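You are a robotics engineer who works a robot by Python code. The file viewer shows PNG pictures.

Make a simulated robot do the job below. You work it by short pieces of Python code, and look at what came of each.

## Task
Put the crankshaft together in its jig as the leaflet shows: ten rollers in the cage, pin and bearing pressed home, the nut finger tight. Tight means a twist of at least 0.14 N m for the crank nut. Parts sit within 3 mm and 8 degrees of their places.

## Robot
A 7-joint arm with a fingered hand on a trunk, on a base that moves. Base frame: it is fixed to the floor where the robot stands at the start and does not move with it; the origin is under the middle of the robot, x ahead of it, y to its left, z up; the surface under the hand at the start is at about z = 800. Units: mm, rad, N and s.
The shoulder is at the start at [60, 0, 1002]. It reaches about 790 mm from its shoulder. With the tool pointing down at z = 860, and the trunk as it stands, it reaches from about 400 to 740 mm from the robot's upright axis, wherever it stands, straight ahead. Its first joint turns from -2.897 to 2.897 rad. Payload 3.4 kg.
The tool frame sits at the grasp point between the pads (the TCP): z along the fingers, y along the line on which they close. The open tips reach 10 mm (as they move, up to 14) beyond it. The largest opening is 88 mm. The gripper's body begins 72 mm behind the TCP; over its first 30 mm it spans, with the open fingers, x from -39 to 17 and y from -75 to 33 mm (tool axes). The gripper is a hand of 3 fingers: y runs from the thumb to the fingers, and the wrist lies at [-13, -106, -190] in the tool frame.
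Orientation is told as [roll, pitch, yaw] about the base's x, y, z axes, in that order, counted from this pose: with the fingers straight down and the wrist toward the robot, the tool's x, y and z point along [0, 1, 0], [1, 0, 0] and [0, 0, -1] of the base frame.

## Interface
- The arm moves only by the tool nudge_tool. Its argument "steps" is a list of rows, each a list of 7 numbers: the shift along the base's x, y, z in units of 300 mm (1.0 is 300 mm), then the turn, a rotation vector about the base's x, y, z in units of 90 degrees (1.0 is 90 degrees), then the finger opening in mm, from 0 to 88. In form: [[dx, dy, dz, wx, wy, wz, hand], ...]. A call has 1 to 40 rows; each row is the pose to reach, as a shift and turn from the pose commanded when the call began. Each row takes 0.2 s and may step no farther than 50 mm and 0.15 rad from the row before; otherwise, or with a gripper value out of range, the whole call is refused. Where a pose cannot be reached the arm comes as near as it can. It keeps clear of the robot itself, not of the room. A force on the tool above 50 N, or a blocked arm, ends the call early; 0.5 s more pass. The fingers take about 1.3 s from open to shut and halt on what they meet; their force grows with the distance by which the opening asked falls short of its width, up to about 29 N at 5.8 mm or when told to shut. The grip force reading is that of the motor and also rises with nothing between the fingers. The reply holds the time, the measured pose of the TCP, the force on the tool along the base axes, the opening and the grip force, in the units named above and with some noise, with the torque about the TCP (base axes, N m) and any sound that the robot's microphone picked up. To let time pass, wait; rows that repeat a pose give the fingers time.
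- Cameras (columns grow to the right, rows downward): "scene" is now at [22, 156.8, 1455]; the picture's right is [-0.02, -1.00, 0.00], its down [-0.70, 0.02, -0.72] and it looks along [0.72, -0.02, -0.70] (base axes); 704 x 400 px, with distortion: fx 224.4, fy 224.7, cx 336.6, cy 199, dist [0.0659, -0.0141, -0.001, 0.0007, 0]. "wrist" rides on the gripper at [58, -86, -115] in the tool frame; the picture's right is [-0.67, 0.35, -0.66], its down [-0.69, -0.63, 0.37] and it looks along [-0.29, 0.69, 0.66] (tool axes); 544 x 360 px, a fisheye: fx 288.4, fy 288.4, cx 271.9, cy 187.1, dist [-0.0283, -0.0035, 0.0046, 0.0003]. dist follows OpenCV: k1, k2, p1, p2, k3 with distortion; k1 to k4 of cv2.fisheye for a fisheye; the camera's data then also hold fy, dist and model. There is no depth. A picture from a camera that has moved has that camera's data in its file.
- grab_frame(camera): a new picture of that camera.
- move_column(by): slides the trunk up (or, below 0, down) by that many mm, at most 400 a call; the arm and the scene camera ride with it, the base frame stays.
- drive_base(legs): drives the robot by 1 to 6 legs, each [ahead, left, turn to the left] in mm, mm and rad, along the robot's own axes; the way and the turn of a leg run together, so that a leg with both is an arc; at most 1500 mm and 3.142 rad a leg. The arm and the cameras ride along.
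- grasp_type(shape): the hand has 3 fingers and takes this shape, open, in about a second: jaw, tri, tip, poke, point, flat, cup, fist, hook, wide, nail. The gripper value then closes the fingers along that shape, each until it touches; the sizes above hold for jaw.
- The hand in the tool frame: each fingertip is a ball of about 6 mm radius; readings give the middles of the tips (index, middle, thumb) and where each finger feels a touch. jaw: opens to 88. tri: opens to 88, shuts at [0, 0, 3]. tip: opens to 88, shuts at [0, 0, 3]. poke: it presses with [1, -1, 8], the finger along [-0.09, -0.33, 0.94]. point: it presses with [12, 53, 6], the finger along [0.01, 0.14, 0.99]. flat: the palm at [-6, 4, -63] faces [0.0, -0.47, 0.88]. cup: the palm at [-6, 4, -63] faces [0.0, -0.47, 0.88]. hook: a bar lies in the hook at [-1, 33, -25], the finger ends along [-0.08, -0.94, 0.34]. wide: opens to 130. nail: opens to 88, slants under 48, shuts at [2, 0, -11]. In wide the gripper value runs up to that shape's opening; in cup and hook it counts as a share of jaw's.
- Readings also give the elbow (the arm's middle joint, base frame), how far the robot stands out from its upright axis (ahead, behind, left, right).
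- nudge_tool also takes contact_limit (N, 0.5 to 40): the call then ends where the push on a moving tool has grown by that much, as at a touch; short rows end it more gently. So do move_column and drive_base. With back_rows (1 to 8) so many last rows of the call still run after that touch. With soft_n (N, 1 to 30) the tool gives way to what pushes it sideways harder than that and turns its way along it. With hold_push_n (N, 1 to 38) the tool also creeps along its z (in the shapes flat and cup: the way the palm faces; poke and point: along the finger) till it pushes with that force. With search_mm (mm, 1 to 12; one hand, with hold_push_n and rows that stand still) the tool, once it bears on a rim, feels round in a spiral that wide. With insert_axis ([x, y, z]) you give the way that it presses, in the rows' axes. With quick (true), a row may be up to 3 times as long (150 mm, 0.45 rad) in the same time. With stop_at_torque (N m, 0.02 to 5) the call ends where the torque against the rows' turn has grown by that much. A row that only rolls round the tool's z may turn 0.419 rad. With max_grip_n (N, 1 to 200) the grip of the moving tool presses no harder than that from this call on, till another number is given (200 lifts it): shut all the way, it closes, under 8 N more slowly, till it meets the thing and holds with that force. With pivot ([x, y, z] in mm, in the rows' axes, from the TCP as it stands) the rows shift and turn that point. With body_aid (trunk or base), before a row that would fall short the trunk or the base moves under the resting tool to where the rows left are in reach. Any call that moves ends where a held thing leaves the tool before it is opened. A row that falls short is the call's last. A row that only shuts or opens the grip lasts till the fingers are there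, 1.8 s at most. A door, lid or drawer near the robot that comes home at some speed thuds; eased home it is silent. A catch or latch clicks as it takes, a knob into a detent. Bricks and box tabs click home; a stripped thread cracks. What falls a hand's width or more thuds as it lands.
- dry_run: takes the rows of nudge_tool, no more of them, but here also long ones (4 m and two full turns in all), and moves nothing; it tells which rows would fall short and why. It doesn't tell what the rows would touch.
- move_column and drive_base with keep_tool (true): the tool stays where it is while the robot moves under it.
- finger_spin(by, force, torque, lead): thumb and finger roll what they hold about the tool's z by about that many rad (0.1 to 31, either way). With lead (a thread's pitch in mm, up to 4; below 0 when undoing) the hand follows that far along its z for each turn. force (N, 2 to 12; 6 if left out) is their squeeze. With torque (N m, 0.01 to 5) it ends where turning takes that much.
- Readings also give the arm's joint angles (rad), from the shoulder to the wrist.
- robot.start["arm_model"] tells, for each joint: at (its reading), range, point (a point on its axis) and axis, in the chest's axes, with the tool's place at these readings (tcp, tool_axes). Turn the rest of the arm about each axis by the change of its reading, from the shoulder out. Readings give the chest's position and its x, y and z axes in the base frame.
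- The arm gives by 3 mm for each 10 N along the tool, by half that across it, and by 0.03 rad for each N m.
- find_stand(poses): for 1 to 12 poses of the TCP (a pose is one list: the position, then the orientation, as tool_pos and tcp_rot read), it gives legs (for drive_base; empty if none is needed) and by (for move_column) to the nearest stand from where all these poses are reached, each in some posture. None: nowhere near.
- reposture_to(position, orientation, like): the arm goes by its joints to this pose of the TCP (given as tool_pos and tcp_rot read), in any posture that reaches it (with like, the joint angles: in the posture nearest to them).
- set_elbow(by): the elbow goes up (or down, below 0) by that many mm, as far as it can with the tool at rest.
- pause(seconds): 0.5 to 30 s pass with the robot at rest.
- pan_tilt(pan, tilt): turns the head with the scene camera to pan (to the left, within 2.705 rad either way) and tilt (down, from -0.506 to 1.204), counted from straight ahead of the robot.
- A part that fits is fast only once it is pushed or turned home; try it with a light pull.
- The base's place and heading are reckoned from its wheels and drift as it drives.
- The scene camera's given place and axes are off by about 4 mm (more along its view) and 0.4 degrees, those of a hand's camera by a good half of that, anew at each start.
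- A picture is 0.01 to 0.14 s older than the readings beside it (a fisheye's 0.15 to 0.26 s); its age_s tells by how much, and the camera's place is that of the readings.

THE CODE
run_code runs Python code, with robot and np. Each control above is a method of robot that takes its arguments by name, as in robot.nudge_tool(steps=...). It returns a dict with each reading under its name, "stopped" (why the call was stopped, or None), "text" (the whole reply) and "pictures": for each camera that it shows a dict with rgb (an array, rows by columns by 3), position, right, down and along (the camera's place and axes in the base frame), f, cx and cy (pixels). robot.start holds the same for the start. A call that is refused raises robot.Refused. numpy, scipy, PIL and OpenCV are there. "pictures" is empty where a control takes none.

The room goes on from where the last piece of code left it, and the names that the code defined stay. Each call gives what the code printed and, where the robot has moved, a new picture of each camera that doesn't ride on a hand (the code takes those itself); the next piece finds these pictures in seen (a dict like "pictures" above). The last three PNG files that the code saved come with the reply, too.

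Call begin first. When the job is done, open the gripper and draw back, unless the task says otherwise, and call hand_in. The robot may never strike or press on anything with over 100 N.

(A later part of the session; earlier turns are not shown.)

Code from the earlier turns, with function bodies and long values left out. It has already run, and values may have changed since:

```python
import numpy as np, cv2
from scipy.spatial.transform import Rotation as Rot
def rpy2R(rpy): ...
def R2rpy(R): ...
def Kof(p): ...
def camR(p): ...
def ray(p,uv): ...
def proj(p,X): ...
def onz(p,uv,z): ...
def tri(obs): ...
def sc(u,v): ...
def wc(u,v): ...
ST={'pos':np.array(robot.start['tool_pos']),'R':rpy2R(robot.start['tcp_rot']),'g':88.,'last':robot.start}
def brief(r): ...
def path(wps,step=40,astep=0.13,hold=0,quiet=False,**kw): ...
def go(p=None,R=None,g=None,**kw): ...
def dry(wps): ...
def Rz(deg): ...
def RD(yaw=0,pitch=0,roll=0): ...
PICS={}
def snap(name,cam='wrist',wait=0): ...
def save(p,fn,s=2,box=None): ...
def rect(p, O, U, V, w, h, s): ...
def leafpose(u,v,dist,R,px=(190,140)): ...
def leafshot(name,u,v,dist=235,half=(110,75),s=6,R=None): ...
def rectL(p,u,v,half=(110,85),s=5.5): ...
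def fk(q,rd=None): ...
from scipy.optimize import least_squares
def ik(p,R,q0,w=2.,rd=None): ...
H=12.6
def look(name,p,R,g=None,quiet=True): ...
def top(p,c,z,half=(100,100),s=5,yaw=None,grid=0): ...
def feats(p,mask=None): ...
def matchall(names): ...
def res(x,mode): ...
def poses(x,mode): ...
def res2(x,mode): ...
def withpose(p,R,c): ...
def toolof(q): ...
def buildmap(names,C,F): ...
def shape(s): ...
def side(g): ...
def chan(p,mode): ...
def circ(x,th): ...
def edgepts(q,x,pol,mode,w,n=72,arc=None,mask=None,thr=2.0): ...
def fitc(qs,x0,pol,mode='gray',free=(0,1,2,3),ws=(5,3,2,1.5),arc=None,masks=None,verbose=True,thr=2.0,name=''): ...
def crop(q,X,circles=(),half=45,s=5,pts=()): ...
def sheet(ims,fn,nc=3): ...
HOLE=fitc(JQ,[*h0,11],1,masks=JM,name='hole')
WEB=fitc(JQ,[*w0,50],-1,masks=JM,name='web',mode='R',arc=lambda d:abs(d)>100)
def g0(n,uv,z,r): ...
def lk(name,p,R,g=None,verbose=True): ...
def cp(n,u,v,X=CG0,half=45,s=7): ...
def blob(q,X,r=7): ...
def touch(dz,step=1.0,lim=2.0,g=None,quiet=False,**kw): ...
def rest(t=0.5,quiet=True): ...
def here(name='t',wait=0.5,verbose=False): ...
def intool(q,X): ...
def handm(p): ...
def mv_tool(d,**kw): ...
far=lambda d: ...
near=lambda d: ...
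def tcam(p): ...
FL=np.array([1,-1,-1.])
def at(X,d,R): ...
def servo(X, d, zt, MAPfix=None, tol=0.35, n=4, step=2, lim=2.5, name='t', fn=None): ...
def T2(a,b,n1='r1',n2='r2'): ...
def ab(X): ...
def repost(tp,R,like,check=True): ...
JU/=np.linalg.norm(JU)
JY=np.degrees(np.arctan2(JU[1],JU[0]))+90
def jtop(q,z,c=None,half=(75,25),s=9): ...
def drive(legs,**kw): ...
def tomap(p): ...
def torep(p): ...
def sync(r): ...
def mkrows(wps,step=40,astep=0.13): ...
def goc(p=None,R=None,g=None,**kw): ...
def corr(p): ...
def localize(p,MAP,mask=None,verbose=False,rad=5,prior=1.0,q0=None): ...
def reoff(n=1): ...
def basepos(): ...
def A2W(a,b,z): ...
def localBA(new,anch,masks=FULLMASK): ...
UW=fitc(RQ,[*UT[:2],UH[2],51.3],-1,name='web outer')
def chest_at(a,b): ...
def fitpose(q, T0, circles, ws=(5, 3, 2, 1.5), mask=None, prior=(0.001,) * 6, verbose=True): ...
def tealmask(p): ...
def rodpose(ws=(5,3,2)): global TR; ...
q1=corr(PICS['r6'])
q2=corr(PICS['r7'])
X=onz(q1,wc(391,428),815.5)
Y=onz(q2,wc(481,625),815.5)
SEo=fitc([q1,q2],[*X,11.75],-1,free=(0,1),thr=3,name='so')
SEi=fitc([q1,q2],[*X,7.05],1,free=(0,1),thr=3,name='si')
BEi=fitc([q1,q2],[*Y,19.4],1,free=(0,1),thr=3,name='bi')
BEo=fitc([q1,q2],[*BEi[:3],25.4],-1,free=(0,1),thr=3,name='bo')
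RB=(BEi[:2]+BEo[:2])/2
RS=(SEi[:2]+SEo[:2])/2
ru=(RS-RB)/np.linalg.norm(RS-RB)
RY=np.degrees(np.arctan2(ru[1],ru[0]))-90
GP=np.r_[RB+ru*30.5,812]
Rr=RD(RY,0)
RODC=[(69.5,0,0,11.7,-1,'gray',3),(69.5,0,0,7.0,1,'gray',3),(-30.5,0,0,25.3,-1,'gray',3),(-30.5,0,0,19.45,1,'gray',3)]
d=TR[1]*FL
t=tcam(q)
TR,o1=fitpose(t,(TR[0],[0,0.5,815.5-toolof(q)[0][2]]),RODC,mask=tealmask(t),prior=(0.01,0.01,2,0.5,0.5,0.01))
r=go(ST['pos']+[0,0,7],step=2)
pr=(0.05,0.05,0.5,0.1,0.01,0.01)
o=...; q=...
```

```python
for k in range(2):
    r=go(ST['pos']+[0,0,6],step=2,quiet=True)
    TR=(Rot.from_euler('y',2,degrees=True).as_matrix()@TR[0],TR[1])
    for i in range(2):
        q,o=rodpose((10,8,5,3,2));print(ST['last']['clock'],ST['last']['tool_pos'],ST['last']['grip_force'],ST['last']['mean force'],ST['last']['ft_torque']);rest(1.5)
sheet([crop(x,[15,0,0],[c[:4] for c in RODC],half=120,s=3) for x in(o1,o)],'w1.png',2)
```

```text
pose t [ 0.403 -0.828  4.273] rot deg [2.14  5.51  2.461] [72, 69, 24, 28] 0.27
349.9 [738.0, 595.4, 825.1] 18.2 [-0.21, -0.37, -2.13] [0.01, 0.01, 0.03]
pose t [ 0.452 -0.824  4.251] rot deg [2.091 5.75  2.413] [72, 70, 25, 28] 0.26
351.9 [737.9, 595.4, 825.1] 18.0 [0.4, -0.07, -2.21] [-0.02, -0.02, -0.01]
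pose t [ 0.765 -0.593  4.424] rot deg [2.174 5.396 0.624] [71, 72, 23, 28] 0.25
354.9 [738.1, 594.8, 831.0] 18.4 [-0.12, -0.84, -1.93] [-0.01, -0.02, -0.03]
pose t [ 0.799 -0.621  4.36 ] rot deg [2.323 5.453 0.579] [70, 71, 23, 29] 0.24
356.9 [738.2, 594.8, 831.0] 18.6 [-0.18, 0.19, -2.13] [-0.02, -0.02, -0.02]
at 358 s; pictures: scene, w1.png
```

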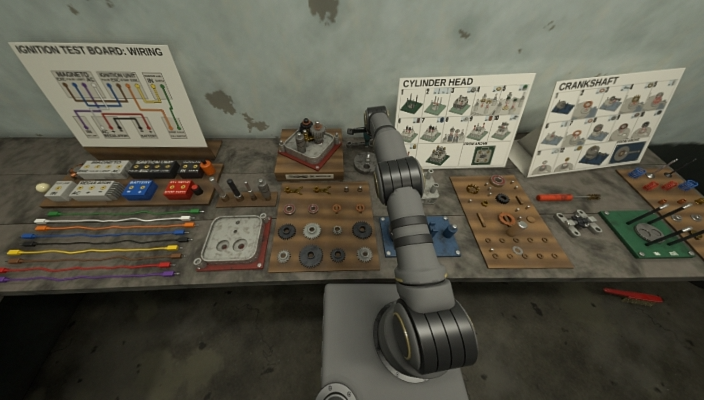

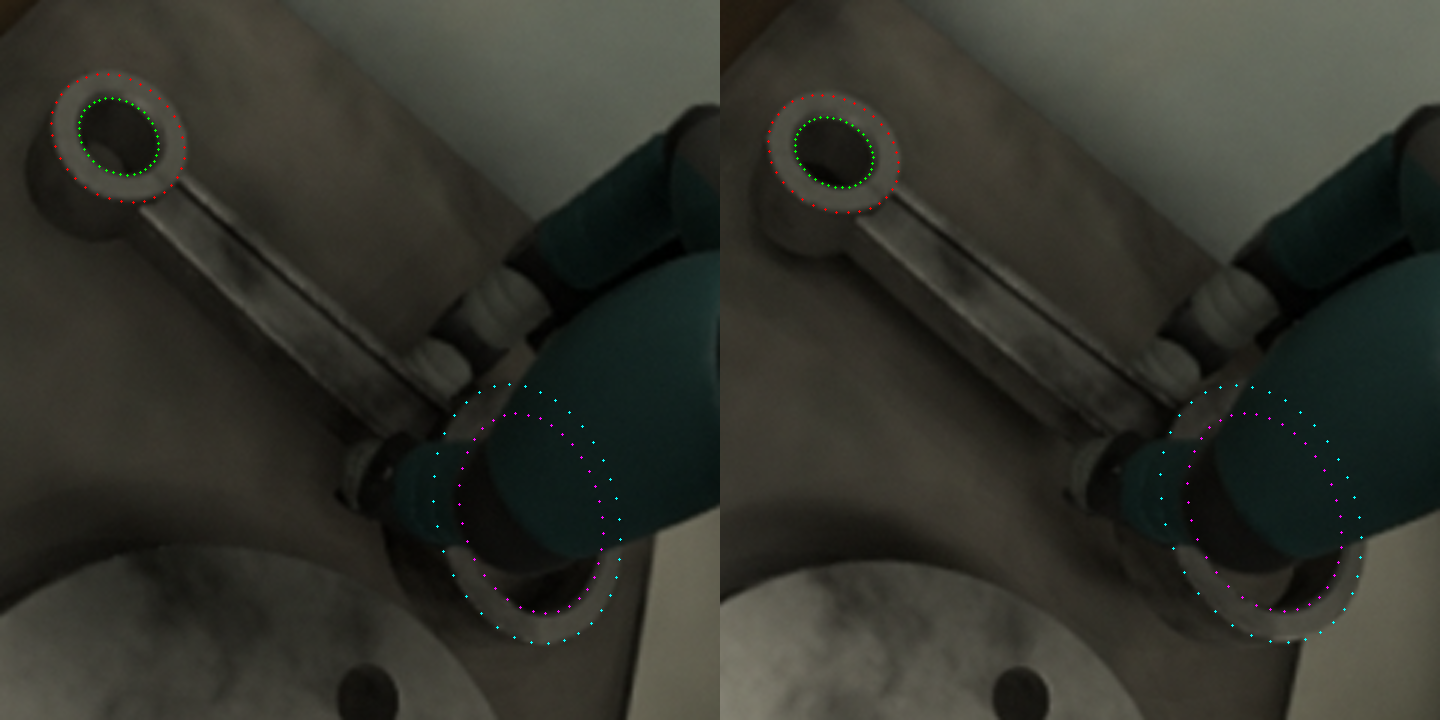

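```python
p0=ab(ST['pos']);print(p0)
r=path([(A2W(p0[0],p0[1]-8,860),None,None),(A2W(p0[0]-20,410,920),None,None),(A2W(660,410,970),RD(H),None)],step=12,astep=0.05)
q,o=rodpose()
drive([[-90,0,0]])
q=reoff();q,o=rodpose()
PL=np.r_[HOLE[:2]+JU*30.5,863]
wp=[(torep(A2W(520,370,980)),RD(H-60),None),(torep(A2W(490,330,970)),RD(H-120),None),(torep(PL+[0,0,90]),RD(JY-179.9,0,5.5),None),(torep(PL),RD(JY-179.9,0,5.5),None)]
r=dry(wp);print(ST['last']['joint angles'])
```

```text
[849.418 417.988 830.367]
stopped=None | clock=363.7 | tool_pos=[555.5, 545.5, 971.1] | tcp_rot=[-0.003, 0.003, 0.219] | ft_force=[0.6, -0.3, -2.0] | ft_torque=[-0.06, 0.03, 0.01] | finger_gap=11.6 | grip_force=17.9 {'touch': [[0.2, 10.3, 1.9], None, [0.1, -7.4, 1.2]], "joints allow a turn about the tool's z of": [0.0, 0.0]}
pose t [ 1.654 -0.262  4.729] rot deg [ 4.865 13.524  0.074] [45, 36, 20, 19] 0.42
stopped=None | clock=365.6 | tool_pos=[468.5, 525.1, 971.7] | tcp_rot=[-0.003, 0.003, 0.218] | ft_force=[-0.4, 0.5, -2.5] | ft_torque=[-0.02, 0.0, -0.01] | finger_gap=11.6 | grip_force=17.3 {'touch': [[0.0, 10.5, 2.6], None, [0.4, -7.1, 1.5]]}
base a,b,h [ 43.617 386.6    11.923]
loc 107 [ 0.473 -3.021  0.916 -0.266 -0.312 -0.746] 0.27
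loc 152 [-0.453  0.5   -1.065  0.202  0.427  0.148] 0.26
OFF yaw mrad -0.1 shift at tool [ 0.438 -2.343 -0.357]
pose t [ 1.655 -0.227  5.134] rot deg [ 1.227 14.43   1.261] [72, 72, 22, 18] 0.27
every row is in reach
fingertips at the last pose, as now bent (base frame): [[376.0, 371.0, 860.0], [387.0, 386.0, 911.0], [398.0, 376.0, 861.0]]
[-0.234, 0.122, -0.208, 1.871, 0.017, 0.508, 0.016]
at 367 s; pictures: scene
```

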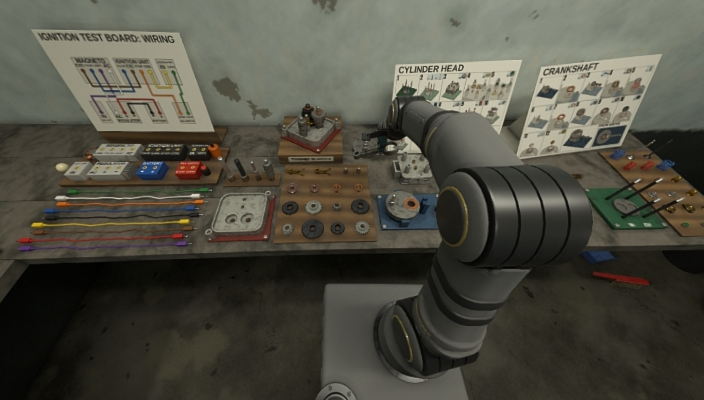

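```python
r=path([(A2W(530,370,965),RD(H-60),None),(A2W(490,330,955),RD(H-120),None)],step=10,astep=0.06)
q,o=rodpose((8,5,3,2))
r=path([(PL+[0,0,75],RD(JY-179.9),None)],step=10,astep=0.06);print(ST['last']['joint angles'])
q,o=rodpose((8,5,3,2))
save(q,'w1.png');sheet([crop(o,[15,0,0],[c[:4] for c in RODC],half=120,s=4)],'w2.png',1)
```

```text
stopped=None | clock=374.3 | tool_pos=[407.0, 432.0, 955.4] | tcp_rot=[0.001, -0.004, -1.872] | ft_force=[-1.2, -0.9, -1.7] | ft_torque=[0.04, -0.01, 0.0] | finger_gap=11.6 | grip_force=18.1 {'touch': [[0.5, 9.6, 2.7], None, [0.2, -7.0, 2.6]], "joints allow a turn about the tool's z of": [1.222, -5.236]}
pose t [ 2.235 -1.28   4.062] rot deg [ 2.318 15.566 -1.779] [68, 61, 31, 23] 0.22
stopped=None | clock=378.8 | tool_pos=[387.8, 373.6, 938.1] | tcp_rot=[0.005, -0.004, -2.907] | ft_force=[0.2, 0.2, -2.0] | ft_torque=[0.0, -0.03, 0.03] | finger_gap=10.8 | grip_force=18.6 {'touch': [[0.8, 9.4, 3.1], None, [0.9, -7.2, 3.1]], "joints allow a turn about the tool's z of": [0.524, -6.283]}
[-0.197, 0.63, -0.569, 1.365, 0.08, 1.841, 2.731]
pose t [ 2.762 -1.219  3.88 ] rot deg [-1.552 16.633 -2.606] [72, 70, 30, 15] 0.38
at 379 s; pictures: scene, w1.png, w2.png
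```

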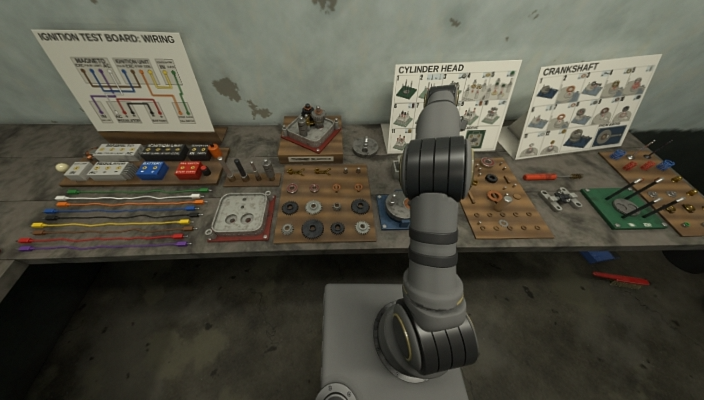

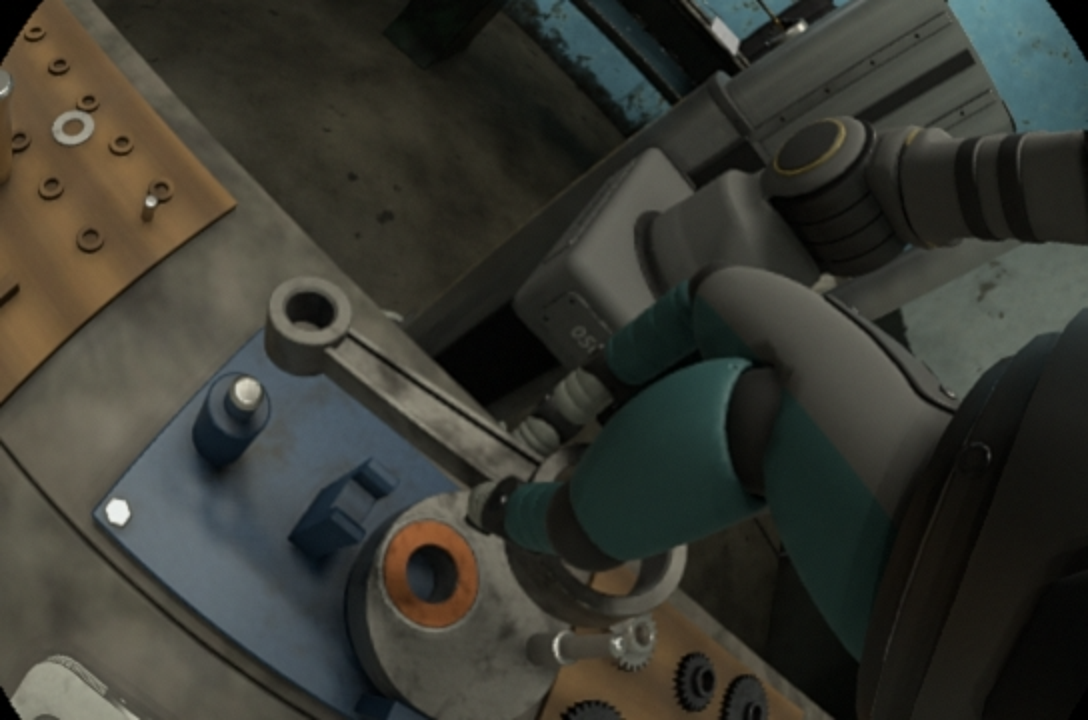

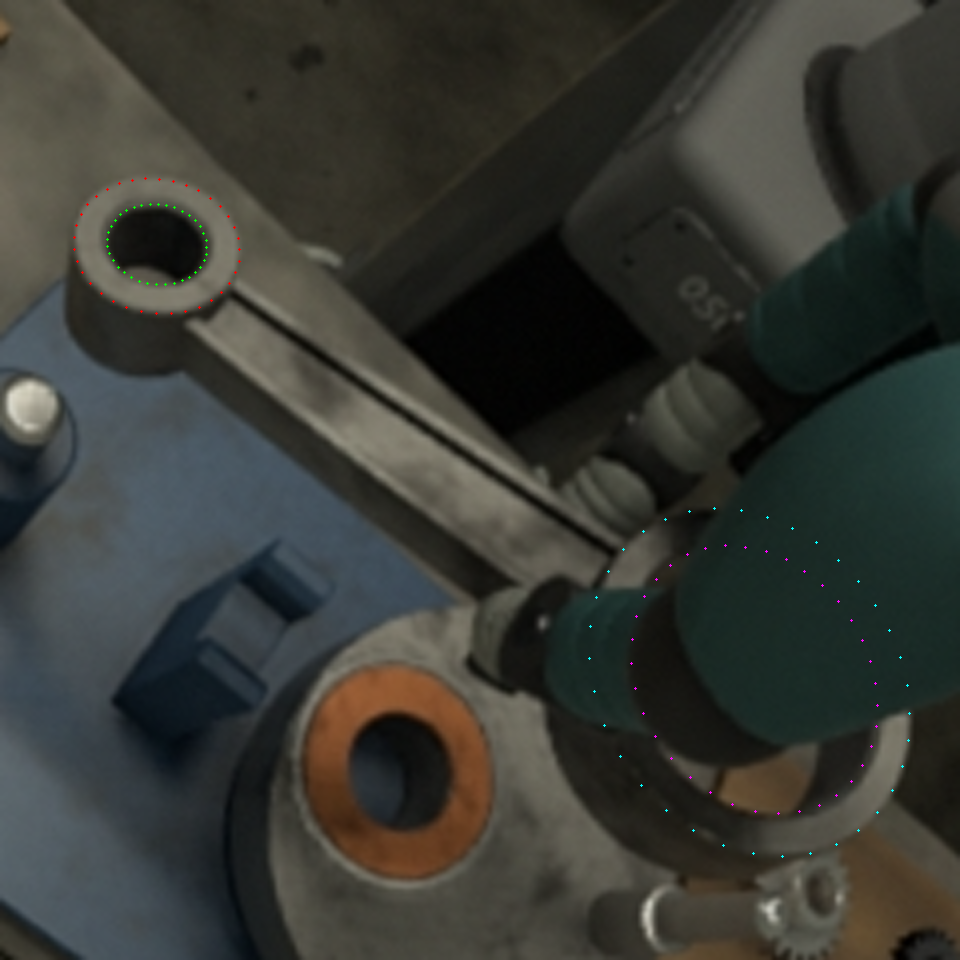

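```python
FLm=np.diag([1,-1,-1.])
RROD=np.array([[JU[0],-JU[1],0],[JU[1],JU[0],0],[0,0,1.]])
WASH=np.array([380.85,398.0,851.65])
JIGC=[(*WASH,21.75,-1,'red',5),(*WASH,12.35,1,'red',5),(403.6,300.83,865.3,4.75,-1,'R',8),(*WEB,-1,'R',8)]
def jigloc(q,circles=None,mask=None,verbose=True,ws=(4,3,2,1.5)):
    # camera pose refined on the jig's circles
    circles=JIGC if circles is None else circles
    c0=toolof(q)[0]
    cs=[(c[0]-c0[0],c[1]-c0[1],c[2]-c0[2])+tuple(c[3:]) for c in circles]
    T,o=fitpose(q,(np.eye(3),c0),cs,mask=tealmask(q) if mask is None else mask,prior=(0.3,0.3,0.5,3,3,2),ws=ws,verbose=False)
    o=withpose(o,camR(o),o['position']+c0)
    if verbose:print(' jigloc shift',c0-T[1],np.degrees(Rot.from_matrix(T[0]).as_rotvec()))
    return o
def rodworld(q):
    t,R=toolof(q);Rw=R@FLm@TR[0];tw=t+R@FLm@TR[1];return Rw,tw
def rodreport(q):
    Rw,tw=rodworld(q);s=tw+Rw@[69.5,0,0];b=tw+Rw@[-30.5,0,0]
    print(' small-peg',RROD.T@(s-[403.7,300.83,867.3]),' big-hole',RROD.T@(b-[*HOLE[:2],867.3]),'rot',np.degrees(Rot.from_matrix(RROD.T@Rw).as_rotvec()))
def rodgoal(q,dz,level=1.0):
    t,R=toolof(q);Rw,tw=rodworld(q)
    dR=RROD@Rw.T;goal=np.r_[(HOLE[:2]+[403.7,300.83])/2-JU*19.5,867.3+dz]
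    tn=goal+dR@(t-tw)
    return ST['pos']+(tn-t),dR@ST['R']
q=jigloc(q);rodreport(q)
P_,R_=rodgoal(q,45);print(P_,np.degrees(R2rpy(R_)))
r=dry([(P_,R_,None),(P_-[0,0,46],R_,None)])
r=go(P_,R_,step=6,astep=0.04)
q,o=rodpose((8,5,3,2));q=jigloc(q);rodreport(q);print(ST['last']['joint angles'])
sheet([crop(o,[15,0,0],[c[:4] for c in RODC],half=120,s=3),crop(q,PL+[0,0,20],[c[:4] for c in JIGC],half=120,s=3)],'w2.png',2)
```

```text
jigloc shift [-0.044 -0.084  0.937] [-0.004  0.02  -0.091]
 small-peg [-1.034 -4.12  54.982]  big-hole [ 2.994  0.544 83.233] rot [-1.739 16.456 -2.455]
[388.407 369.124 907.791] [  16.494    1.336 -163.869]
every row is in reach
fingertips at the last pose, as now bent (base frame): [[378.0, 368.0, 858.0], [384.0, 393.0, 907.0], [399.0, 373.0, 859.0]]
stopped=None | clock=381.3 | tool_pos=[390.0, 371.6, 909.0] | tcp_rot=[0.288, 0.025, -2.859] | ft_force=[-0.3, -0.2, -2.2] | ft_torque=[0.04, 0.01, -0.01] | finger_gap=11.0 | grip_force=18.3 {'touch': [[0.2, 10.0, 2.8], None, [-1.8, -5.8, 1.3]], "joints allow a turn about the tool's z of": [0.873, -2.967]}
pose t [ 7.494  2.888 13.663] rot deg [-3.443 22.655 -7.628] [14, 12, 12, 21] 0.37
 jigloc shift [-0.407  2.854  1.732] [2.821 0.013 0.294]
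 small-peg [-1.775 -1.284 54.167]  big-hole [-1.368  7.672 59.895] rot [-1.497  3.355 -5.094]
[-0.372, 0.628, -0.609, 1.517, -0.063, 1.637, 2.943]
at 382 s; pictures: scene, w2.png
```

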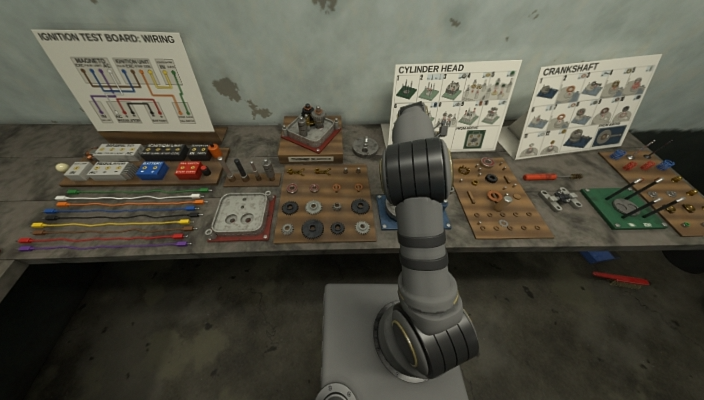

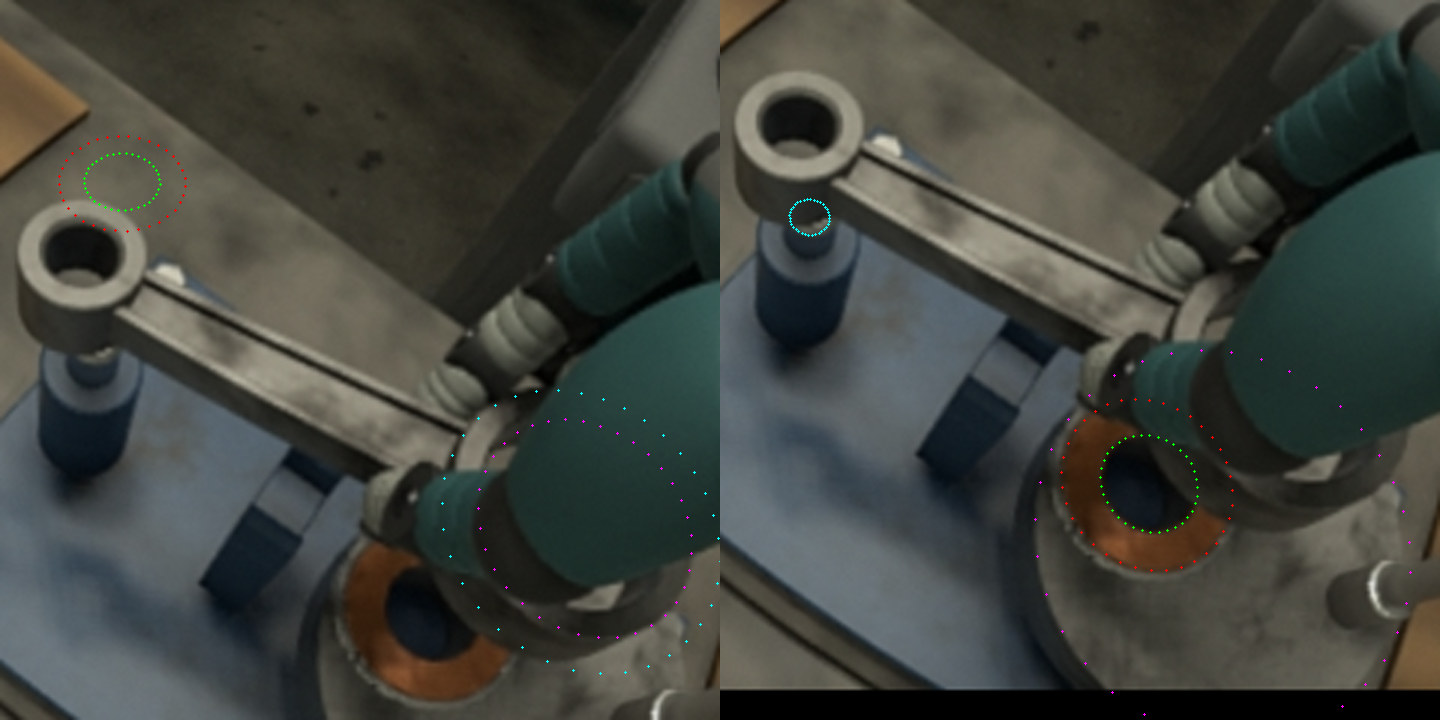

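```python
t=tcam(q);best=None
for ang in(24,27,30,33):
    T,o=fitpose(t,(Rot.from_euler('y',ang,degrees=True).as_matrix(),[3.5,-1.2,3.5]),RODC,mask=tealmask(t),prior=pr,ws=(8,5,3,2))
    d=np.linalg.norm(proj(o,np.array([69.5,0,0.]))-(proj(withpose(t,camR(t),t['position']),np.array([0,0,0.]))*0+proj(o,np.array([69.5,0,0.]))))
    globals()[f'T{ang}']=(T,o)
sheet([crop(globals()[f'T{a}'][1],[15,0,0],[c[:4] for c in RODC],half=130,s=2.5) for a in(24,27,30,33)],'w2.png',2)
```

```text
pose t [ 1.787 -2.591  2.197] rot deg [-1.009 17.917  7.061] [72, 71, 18, 14] 0.4
pose t [ 1.817 -2.51   2.297] rot deg [-1.018 18.013  6.997] [72, 71, 18, 15] 0.42
pose t [ 1.798 -2.484  2.252] rot deg [-0.922 17.951  6.978] [72, 69, 18, 14] 0.47
pose t [ 1.753 -2.648  2.383] rot deg [-2.858 17.851  7.723] [72, 61, 16, 14] 0.5
at 382 s; pictures: w2.png
```

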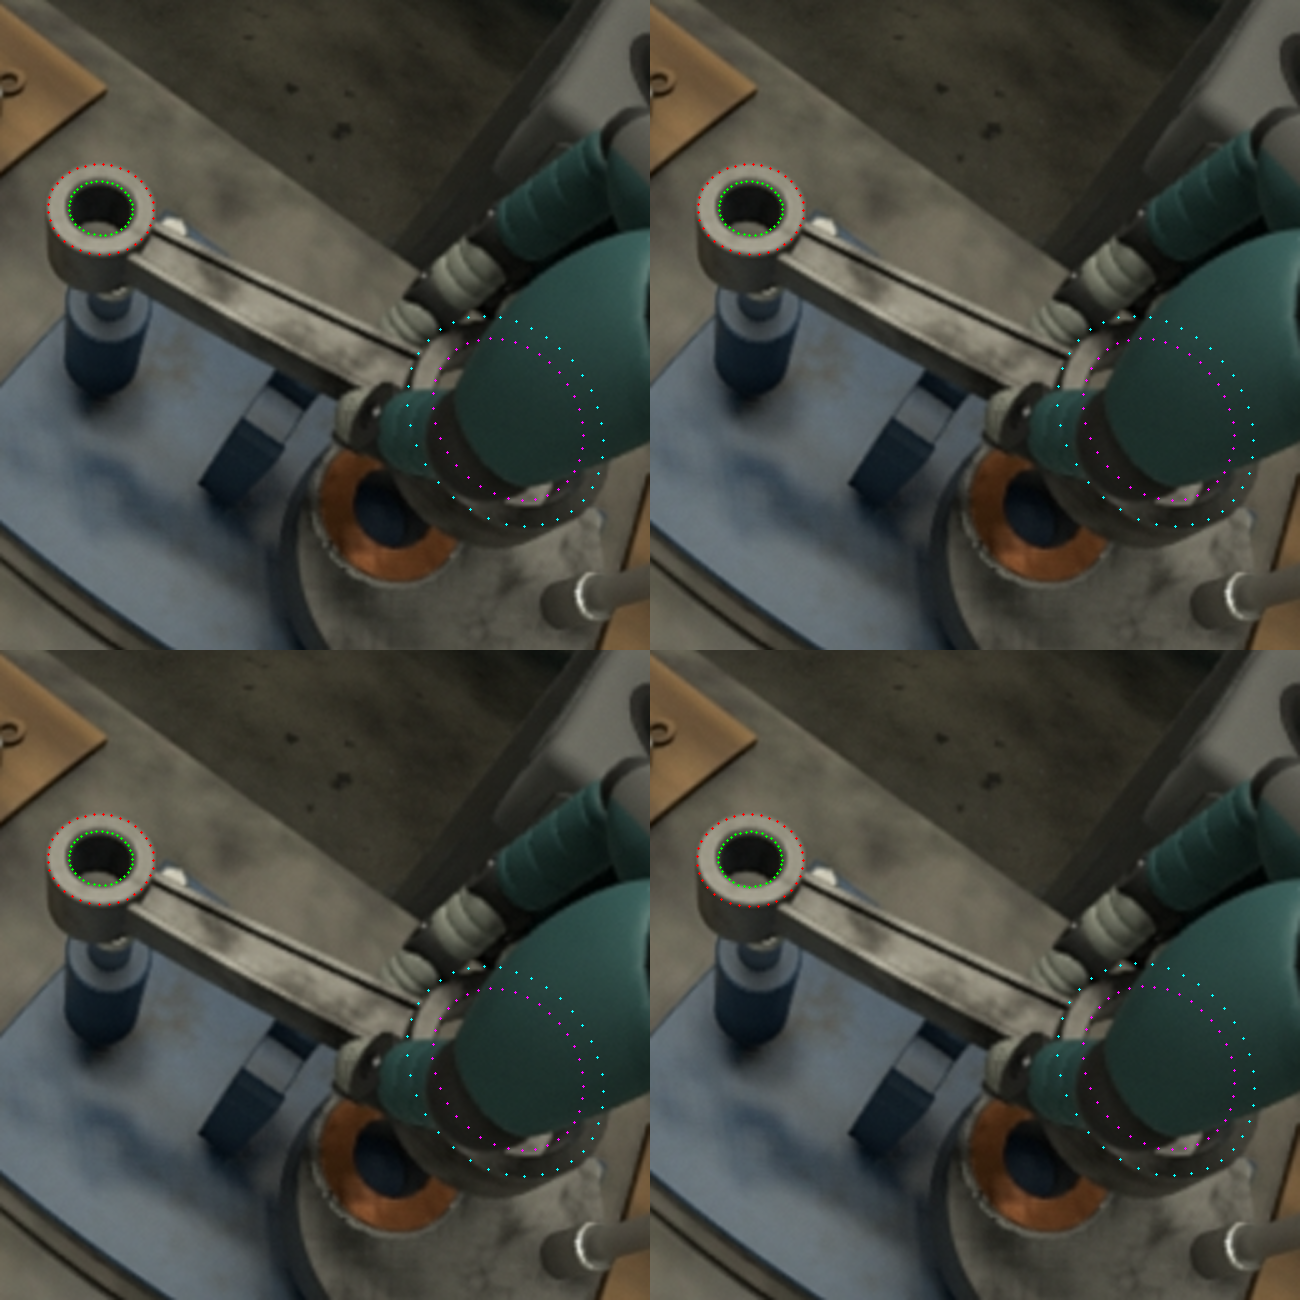

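```python
def fitpose(q,T0,circles,ws=(5,3,2,1.5),mask=None,prior=(1e-3,)*6,verbose=True,Tp=None,arcs=None):
    R,t=T0;R=R.copy();t=np.array(t,float);Rs,ts=(R.copy(),t.copy()) if Tp is None else Tp
    def ocam(R,t):return withpose(q,R.T@camR(q),R.T@(q['position']-t))
    for w in ws:
        qo=ocam(R,t);E=[edgepts(qo,c[:4],c[4],c[5],w,mask=mask,thr=c[6],arc=c[7] if len(c)>7 else None) for c in circles];fs=max(0.3,w/6)
        def f(x):
            Rn=Rot.from_rotvec(x[3:]/100).as_matrix()@R;tn=t+x[:3];qo=ocam(Rn,tn)
            e=np.concatenate([np.zeros(1)]+[((proj(qo,circ(c[:4],e[0]))-e[1])*e[2]).sum(1) for c,e in zip(circles,E) if len(e[0])])
            return np.r_[fs*np.sign(e)*np.sqrt(np.log1p((e/fs)**2)),np.array(prior)*np.r_[tn-ts,100*Rot.from_matrix(Rn@Rs.T).as_rotvec()]]
        s=least_squares(f,np.zeros(6));R=Rot.from_rotvec(s.x[3:]/100).as_matrix()@R;t=t+s.x[:3]
    if verbose:print('pose t',t,'rot deg',np.degrees(Rot.from_matrix(R).as_rotvec()),[len(e[0]) for e in E],round(float(np.median(np.abs(s.fun))),2))
    return (R,t),ocam(R,t)
def jigloc(q,circles=None,mask=None,verbose=True,ws=(3,2,1.5)):
    circles=JIGC if circles is None else circles
    c0=toolof(q)[0]
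    cs=[(c[0]-c0[0],c[1]-c0[1],c[2]-c0[2])+tuple(c[3:]) for c in circles]
    T,o=fitpose(q,(np.eye(3),c0),cs,mask=tealmask(q) if mask is None else mask,prior=(0.6,0.6,1.0,8,8,6),ws=ws,verbose=False)
    o=withpose(o,camR(o),o['position']+c0)
    if verbose:print(' jigloc shift',c0-T[1],np.degrees(Rot.from_matrix(T[0]).as_rotvec()))
    return o
JIGC=[(*WASH,21.75,-1,'red',5),(*WASH,12.35,1,'red',5),(403.6,300.83,865.3,4.75,-1,'R',15),(*WEB,-1,'R',10,lambda d:abs(d)<100)]
def rodpose(ws=(8,5,3,2),q=None):
    global TR
    if q is None:rest();p=snap('t');q=corr(p)
    t=tcam(q);tc=ST['last']['touch'];pc=(np.array(tc[0])+np.array(tc[2]))/2*FL*0.5+0.5*np.array([0,-1.4,-2.4])
    best=None
    for dy in(0,-5,5):
        R0_=Rot.from_euler('z',dy,degrees=True).as_matrix()@TR[0]
        T,o=fitpose(t,(R0_,TR[1]),RODC[:2],mask=tealmask(t),prior=(1,1,1,0.15,0.005,0.005),ws=(10,)+tuple(ws),Tp=(TR[0],pc+TR[0]@[0,0,7.2]),verbose=False)
        n=sum(len(edgepts(o,c[:4],c[4],c[5],1.0,thr=8)[0]) for c in RODC[:2])
        if best is None or n>best[0]:best=(n,T,o)
    TR=best[1];print('rod',best[0],TR[1],np.degrees(Rot.from_matrix(TR[0]).as_rotvec()));return q,best[2]
TR=T27[0]
q,o=rodpose();q=jigloc(q);rodreport(q)
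sheet([crop(o,[15,0,0],[c[:4] for c in RODC],half=130,s=3),crop(q,PL+[0,0,20],[c[:4] for c in JIGC],half=130,s=3)],'w2.png',2)
P_,R_=rodgoal(q,22);print(P_,np.degrees(R2rpy(R_)))
r=dry([(torep(P_),R_,None),(torep(P_-[0,0,24]),R_,None)])
```

```text
rod 88 [ 1.846 -1.111  4.229] [ 0.136 18.48   6.178]
 jigloc shift [-1.305  0.327  0.73 ] [0.002 0.    0.003]
 small-peg [-1.055 11.249 44.097]  big-hole [ 0.079 -4.404 47.51 ] rot [0.752 2.023 8.999]
[388.196 368.469 883.29 ] [  18.537    0.646 -172.833]
every row is in reach
fingertips at the last pose, as now bent (base frame): [[377.0, 371.0, 856.0], [387.0, 396.0, 903.0], [399.0, 376.0, 857.0]]
at 382 s; pictures: scene, w2.png
```

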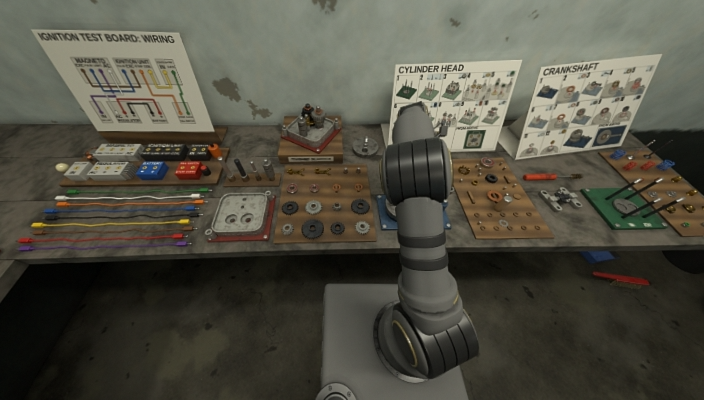

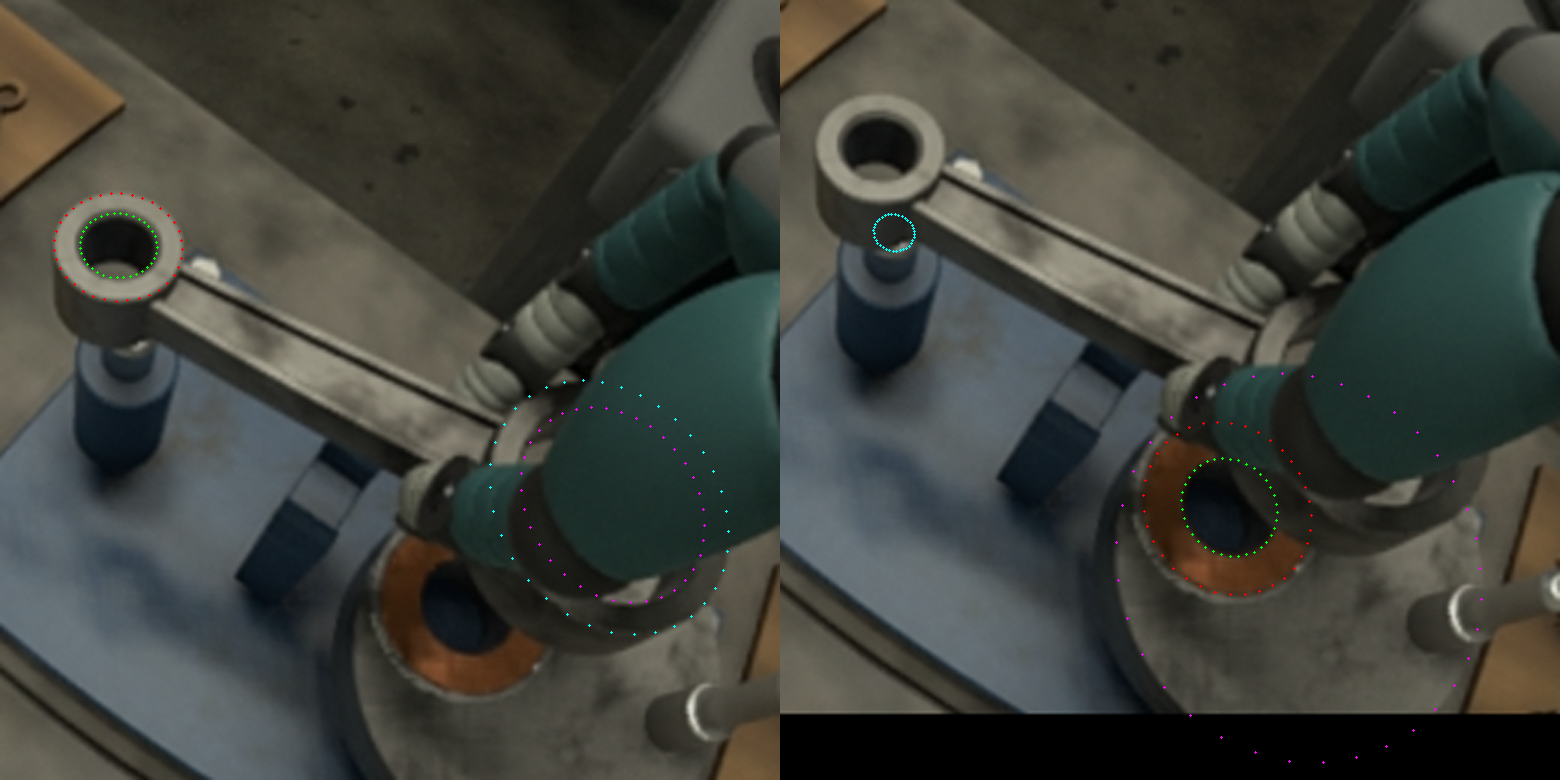

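```python
r=goc(P_,R_,step=4,astep=0.025,contact_limit=4);print(r['joint angles'])
q,o=rodpose();q=jigloc(q);rodreport(q)
sheet([crop(o,[15,0,0],[c[:4] for c in RODC],half=130,s=3),crop(q,PL+[0,0,10],[c[:4] for c in JIGC]+[[403.7,300.83,851,12]],half=130,s=3)],'w2.png',2)
```

```text
stopped=None | clock=384.3 | tool_pos=[388.8, 373.0, 883.4] | tcp_rot=[0.327, 0.011, -3.015] | ft_force=[-0.1, -0.9, -2.4] | ft_torque=[0.01, 0.01, -0.03] | finger_gap=11.6 | grip_force=18.1 {'touch': [[0.6, 9.1, 3.5], None, [1.4, -7.1, 2.3]], "joints allow a turn about the tool's z of": [0.524, -3.142]}
[-0.436, 0.787, -0.766, 1.461, 0.115, 1.667, 2.988]
rod 109 [ 2.755 -1.487  4.191] [ 1.347 17.549 -3.36 ]
 jigloc shift [-0.77  -0.335  0.822] [-0.004 -0.001 -0.011]
 small-peg [ -0.407 -12.216  22.966]  big-hole [ 0.749  3.853 21.168] rot [ 2.474 -1.234 -9.219]
at 385 s; pictures: scene, w2.png
```

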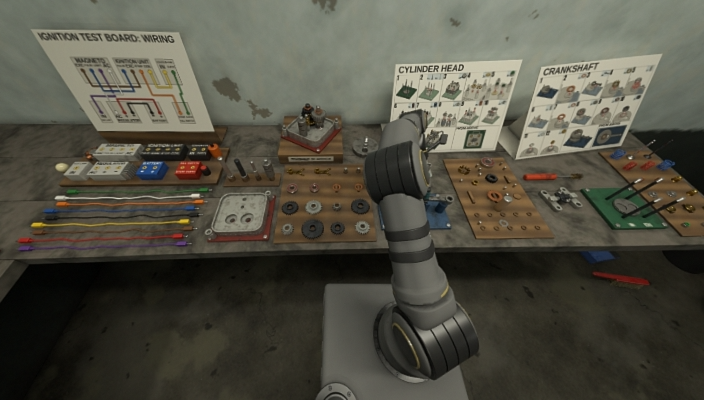

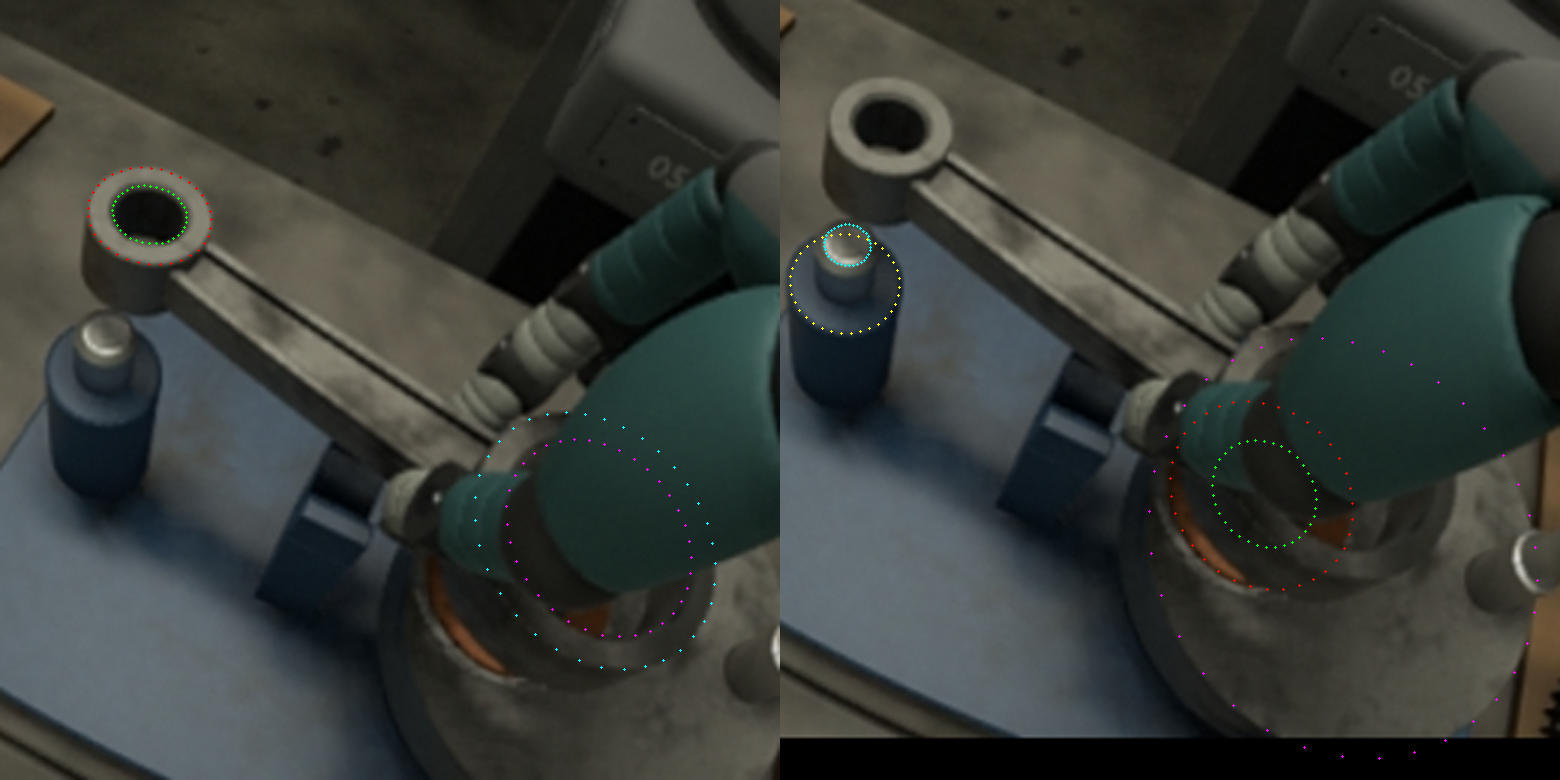

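```python
def rodgoal(q,dz,frac=1.0,keep_tilt=True):
    t,R=toolof(q);Rw,tw=rodworld(q)
    rv=Rot.from_matrix(RROD@Rw.T).as_rotvec()
    if keep_tilt:rv[:2]=0
    dR=Rot.from_rotvec(rv*frac).as_matrix();goal=np.r_[(HOLE[:2]+[403.7,300.83])/2-JU*19.5,867.3+dz]
    tn=goal+dR@(t-tw)
    return ST['pos']+(tn-t),dR@ST['R']
for fr in(0.5,0.9,1.0):
    P_,R_=rodgoal(q,20,fr)
    r=goc(P_,R_,step=1,astep=0.008,quiet=True,contact_limit=4)
    q,o=rodpose();q=jigloc(q);rodreport(q);print(ST['last']['touch'])
sheet([crop(o,[15,0,0],[c[:4] for c in RODC],half=130,s=3),crop(q,PL+[0,0,10],[c[:4] for c in JIGC]+[[403.7,300.83,851,12]],half=130,s=3)],'w2.png',2)
```

```text
rod 100 [ 2.521 -1.485  3.91 ] [-0.364 18.956  1.405]
 jigloc shift [-1.387  0.645  0.253] [-0.001 -0.001 -0.004]
 small-peg [-0.017  0.857 18.377]  big-hole [-0.173  1.217 19.039] rot [ 0.071  0.379 -0.203]
[[-0.3, 8.7, 3.4], None, [0.2, -6.5, 2.9]]
rod 97 [ 2.626 -0.972  3.739] [-0.445 19.136  0.726]
 jigloc shift [-2.012  0.08   0.137] [ 0.    -0.001 -0.005]
 small-peg [-0.582 -1.76  18.422]  big-hole [-0.725 -0.282 19.354] rot [ 0.083  0.533 -0.844]
[[-0.1, 9.0, 3.4], None, [-0.5, -7.6, 3.4]]
rod 103 [ 2.694 -1.271  4.18 ] [-0.375 19.358  1.063]
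 jigloc shift [-1.161 -0.116  0.015] [ 0.    -0.    -0.005]
 small-peg [ 0.755  0.003 21.454]  big-hole [ 0.608 -0.717 22.786] rot [0.14  0.763 0.416]
[[0.5, 8.8, 3.0], None, [-0.2, -6.2, 2.0]]
at 391 s; pictures: scene, w2.png
```

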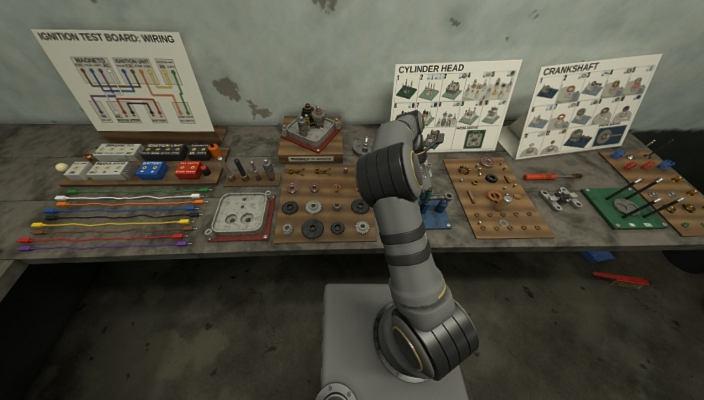

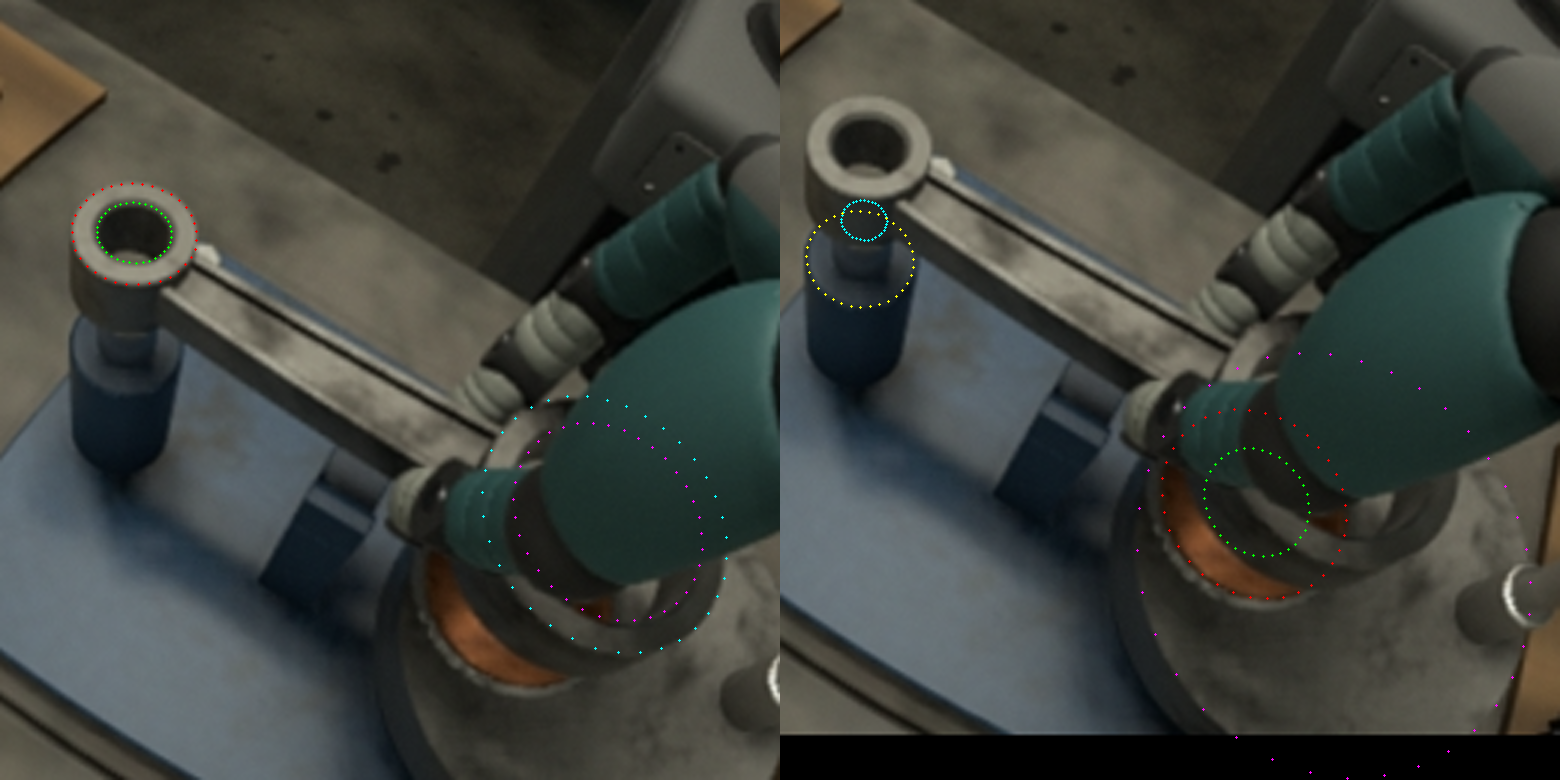

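```python
P_,R_=rodgoal(q,11,0)
r=goc(P_,R_,step=1,contact_limit=3)
q,o=rodpose();q=jigloc(q);rodreport(q);print(ST['last']['touch'],ST['last']['mean force'])
sheet([crop(o,[15,0,0],[c[:4] for c in RODC],half=130,s=3),crop(q,PL+[0,0,10],[c[:4] for c in JIGC]+[[403.7,300.83,851,12]],half=130,s=3)],'w2.png',2)
```

```text
stopped=None | clock=393.8 | tool_pos=[390.1, 372.7, 872.7] | tcp_rot=[0.325, 0.011, -2.918] | ft_force=[0.2, -0.4, -1.1] | ft_torque=[0.01, -0.03, 0.0] | finger_gap=10.5 | grip_force=17.7 {'touch': [[0.0, 9.0, 2.2], None, [-0.2, -7.2, 2.6]], "joints allow a turn about the tool's z of": [0.698, -3.142]}
rod 80 [ 2.006 -0.998  3.5  ] [-1.081 15.634  0.252]
 jigloc shift [-1.425  0.111  0.802] [0.005 0.001 0.013]
 small-peg [ 0.473  0.344 13.697]  big-hole [0.452 1.289 8.532] rot [-0.446 -2.958 -0.549]
[[0.1, 8.5, 3.9], None, [-0.1, -7.1, 4.4]] [0.23, 0.33, -1.64]
at 394 s; pictures: scene, w2.png
```

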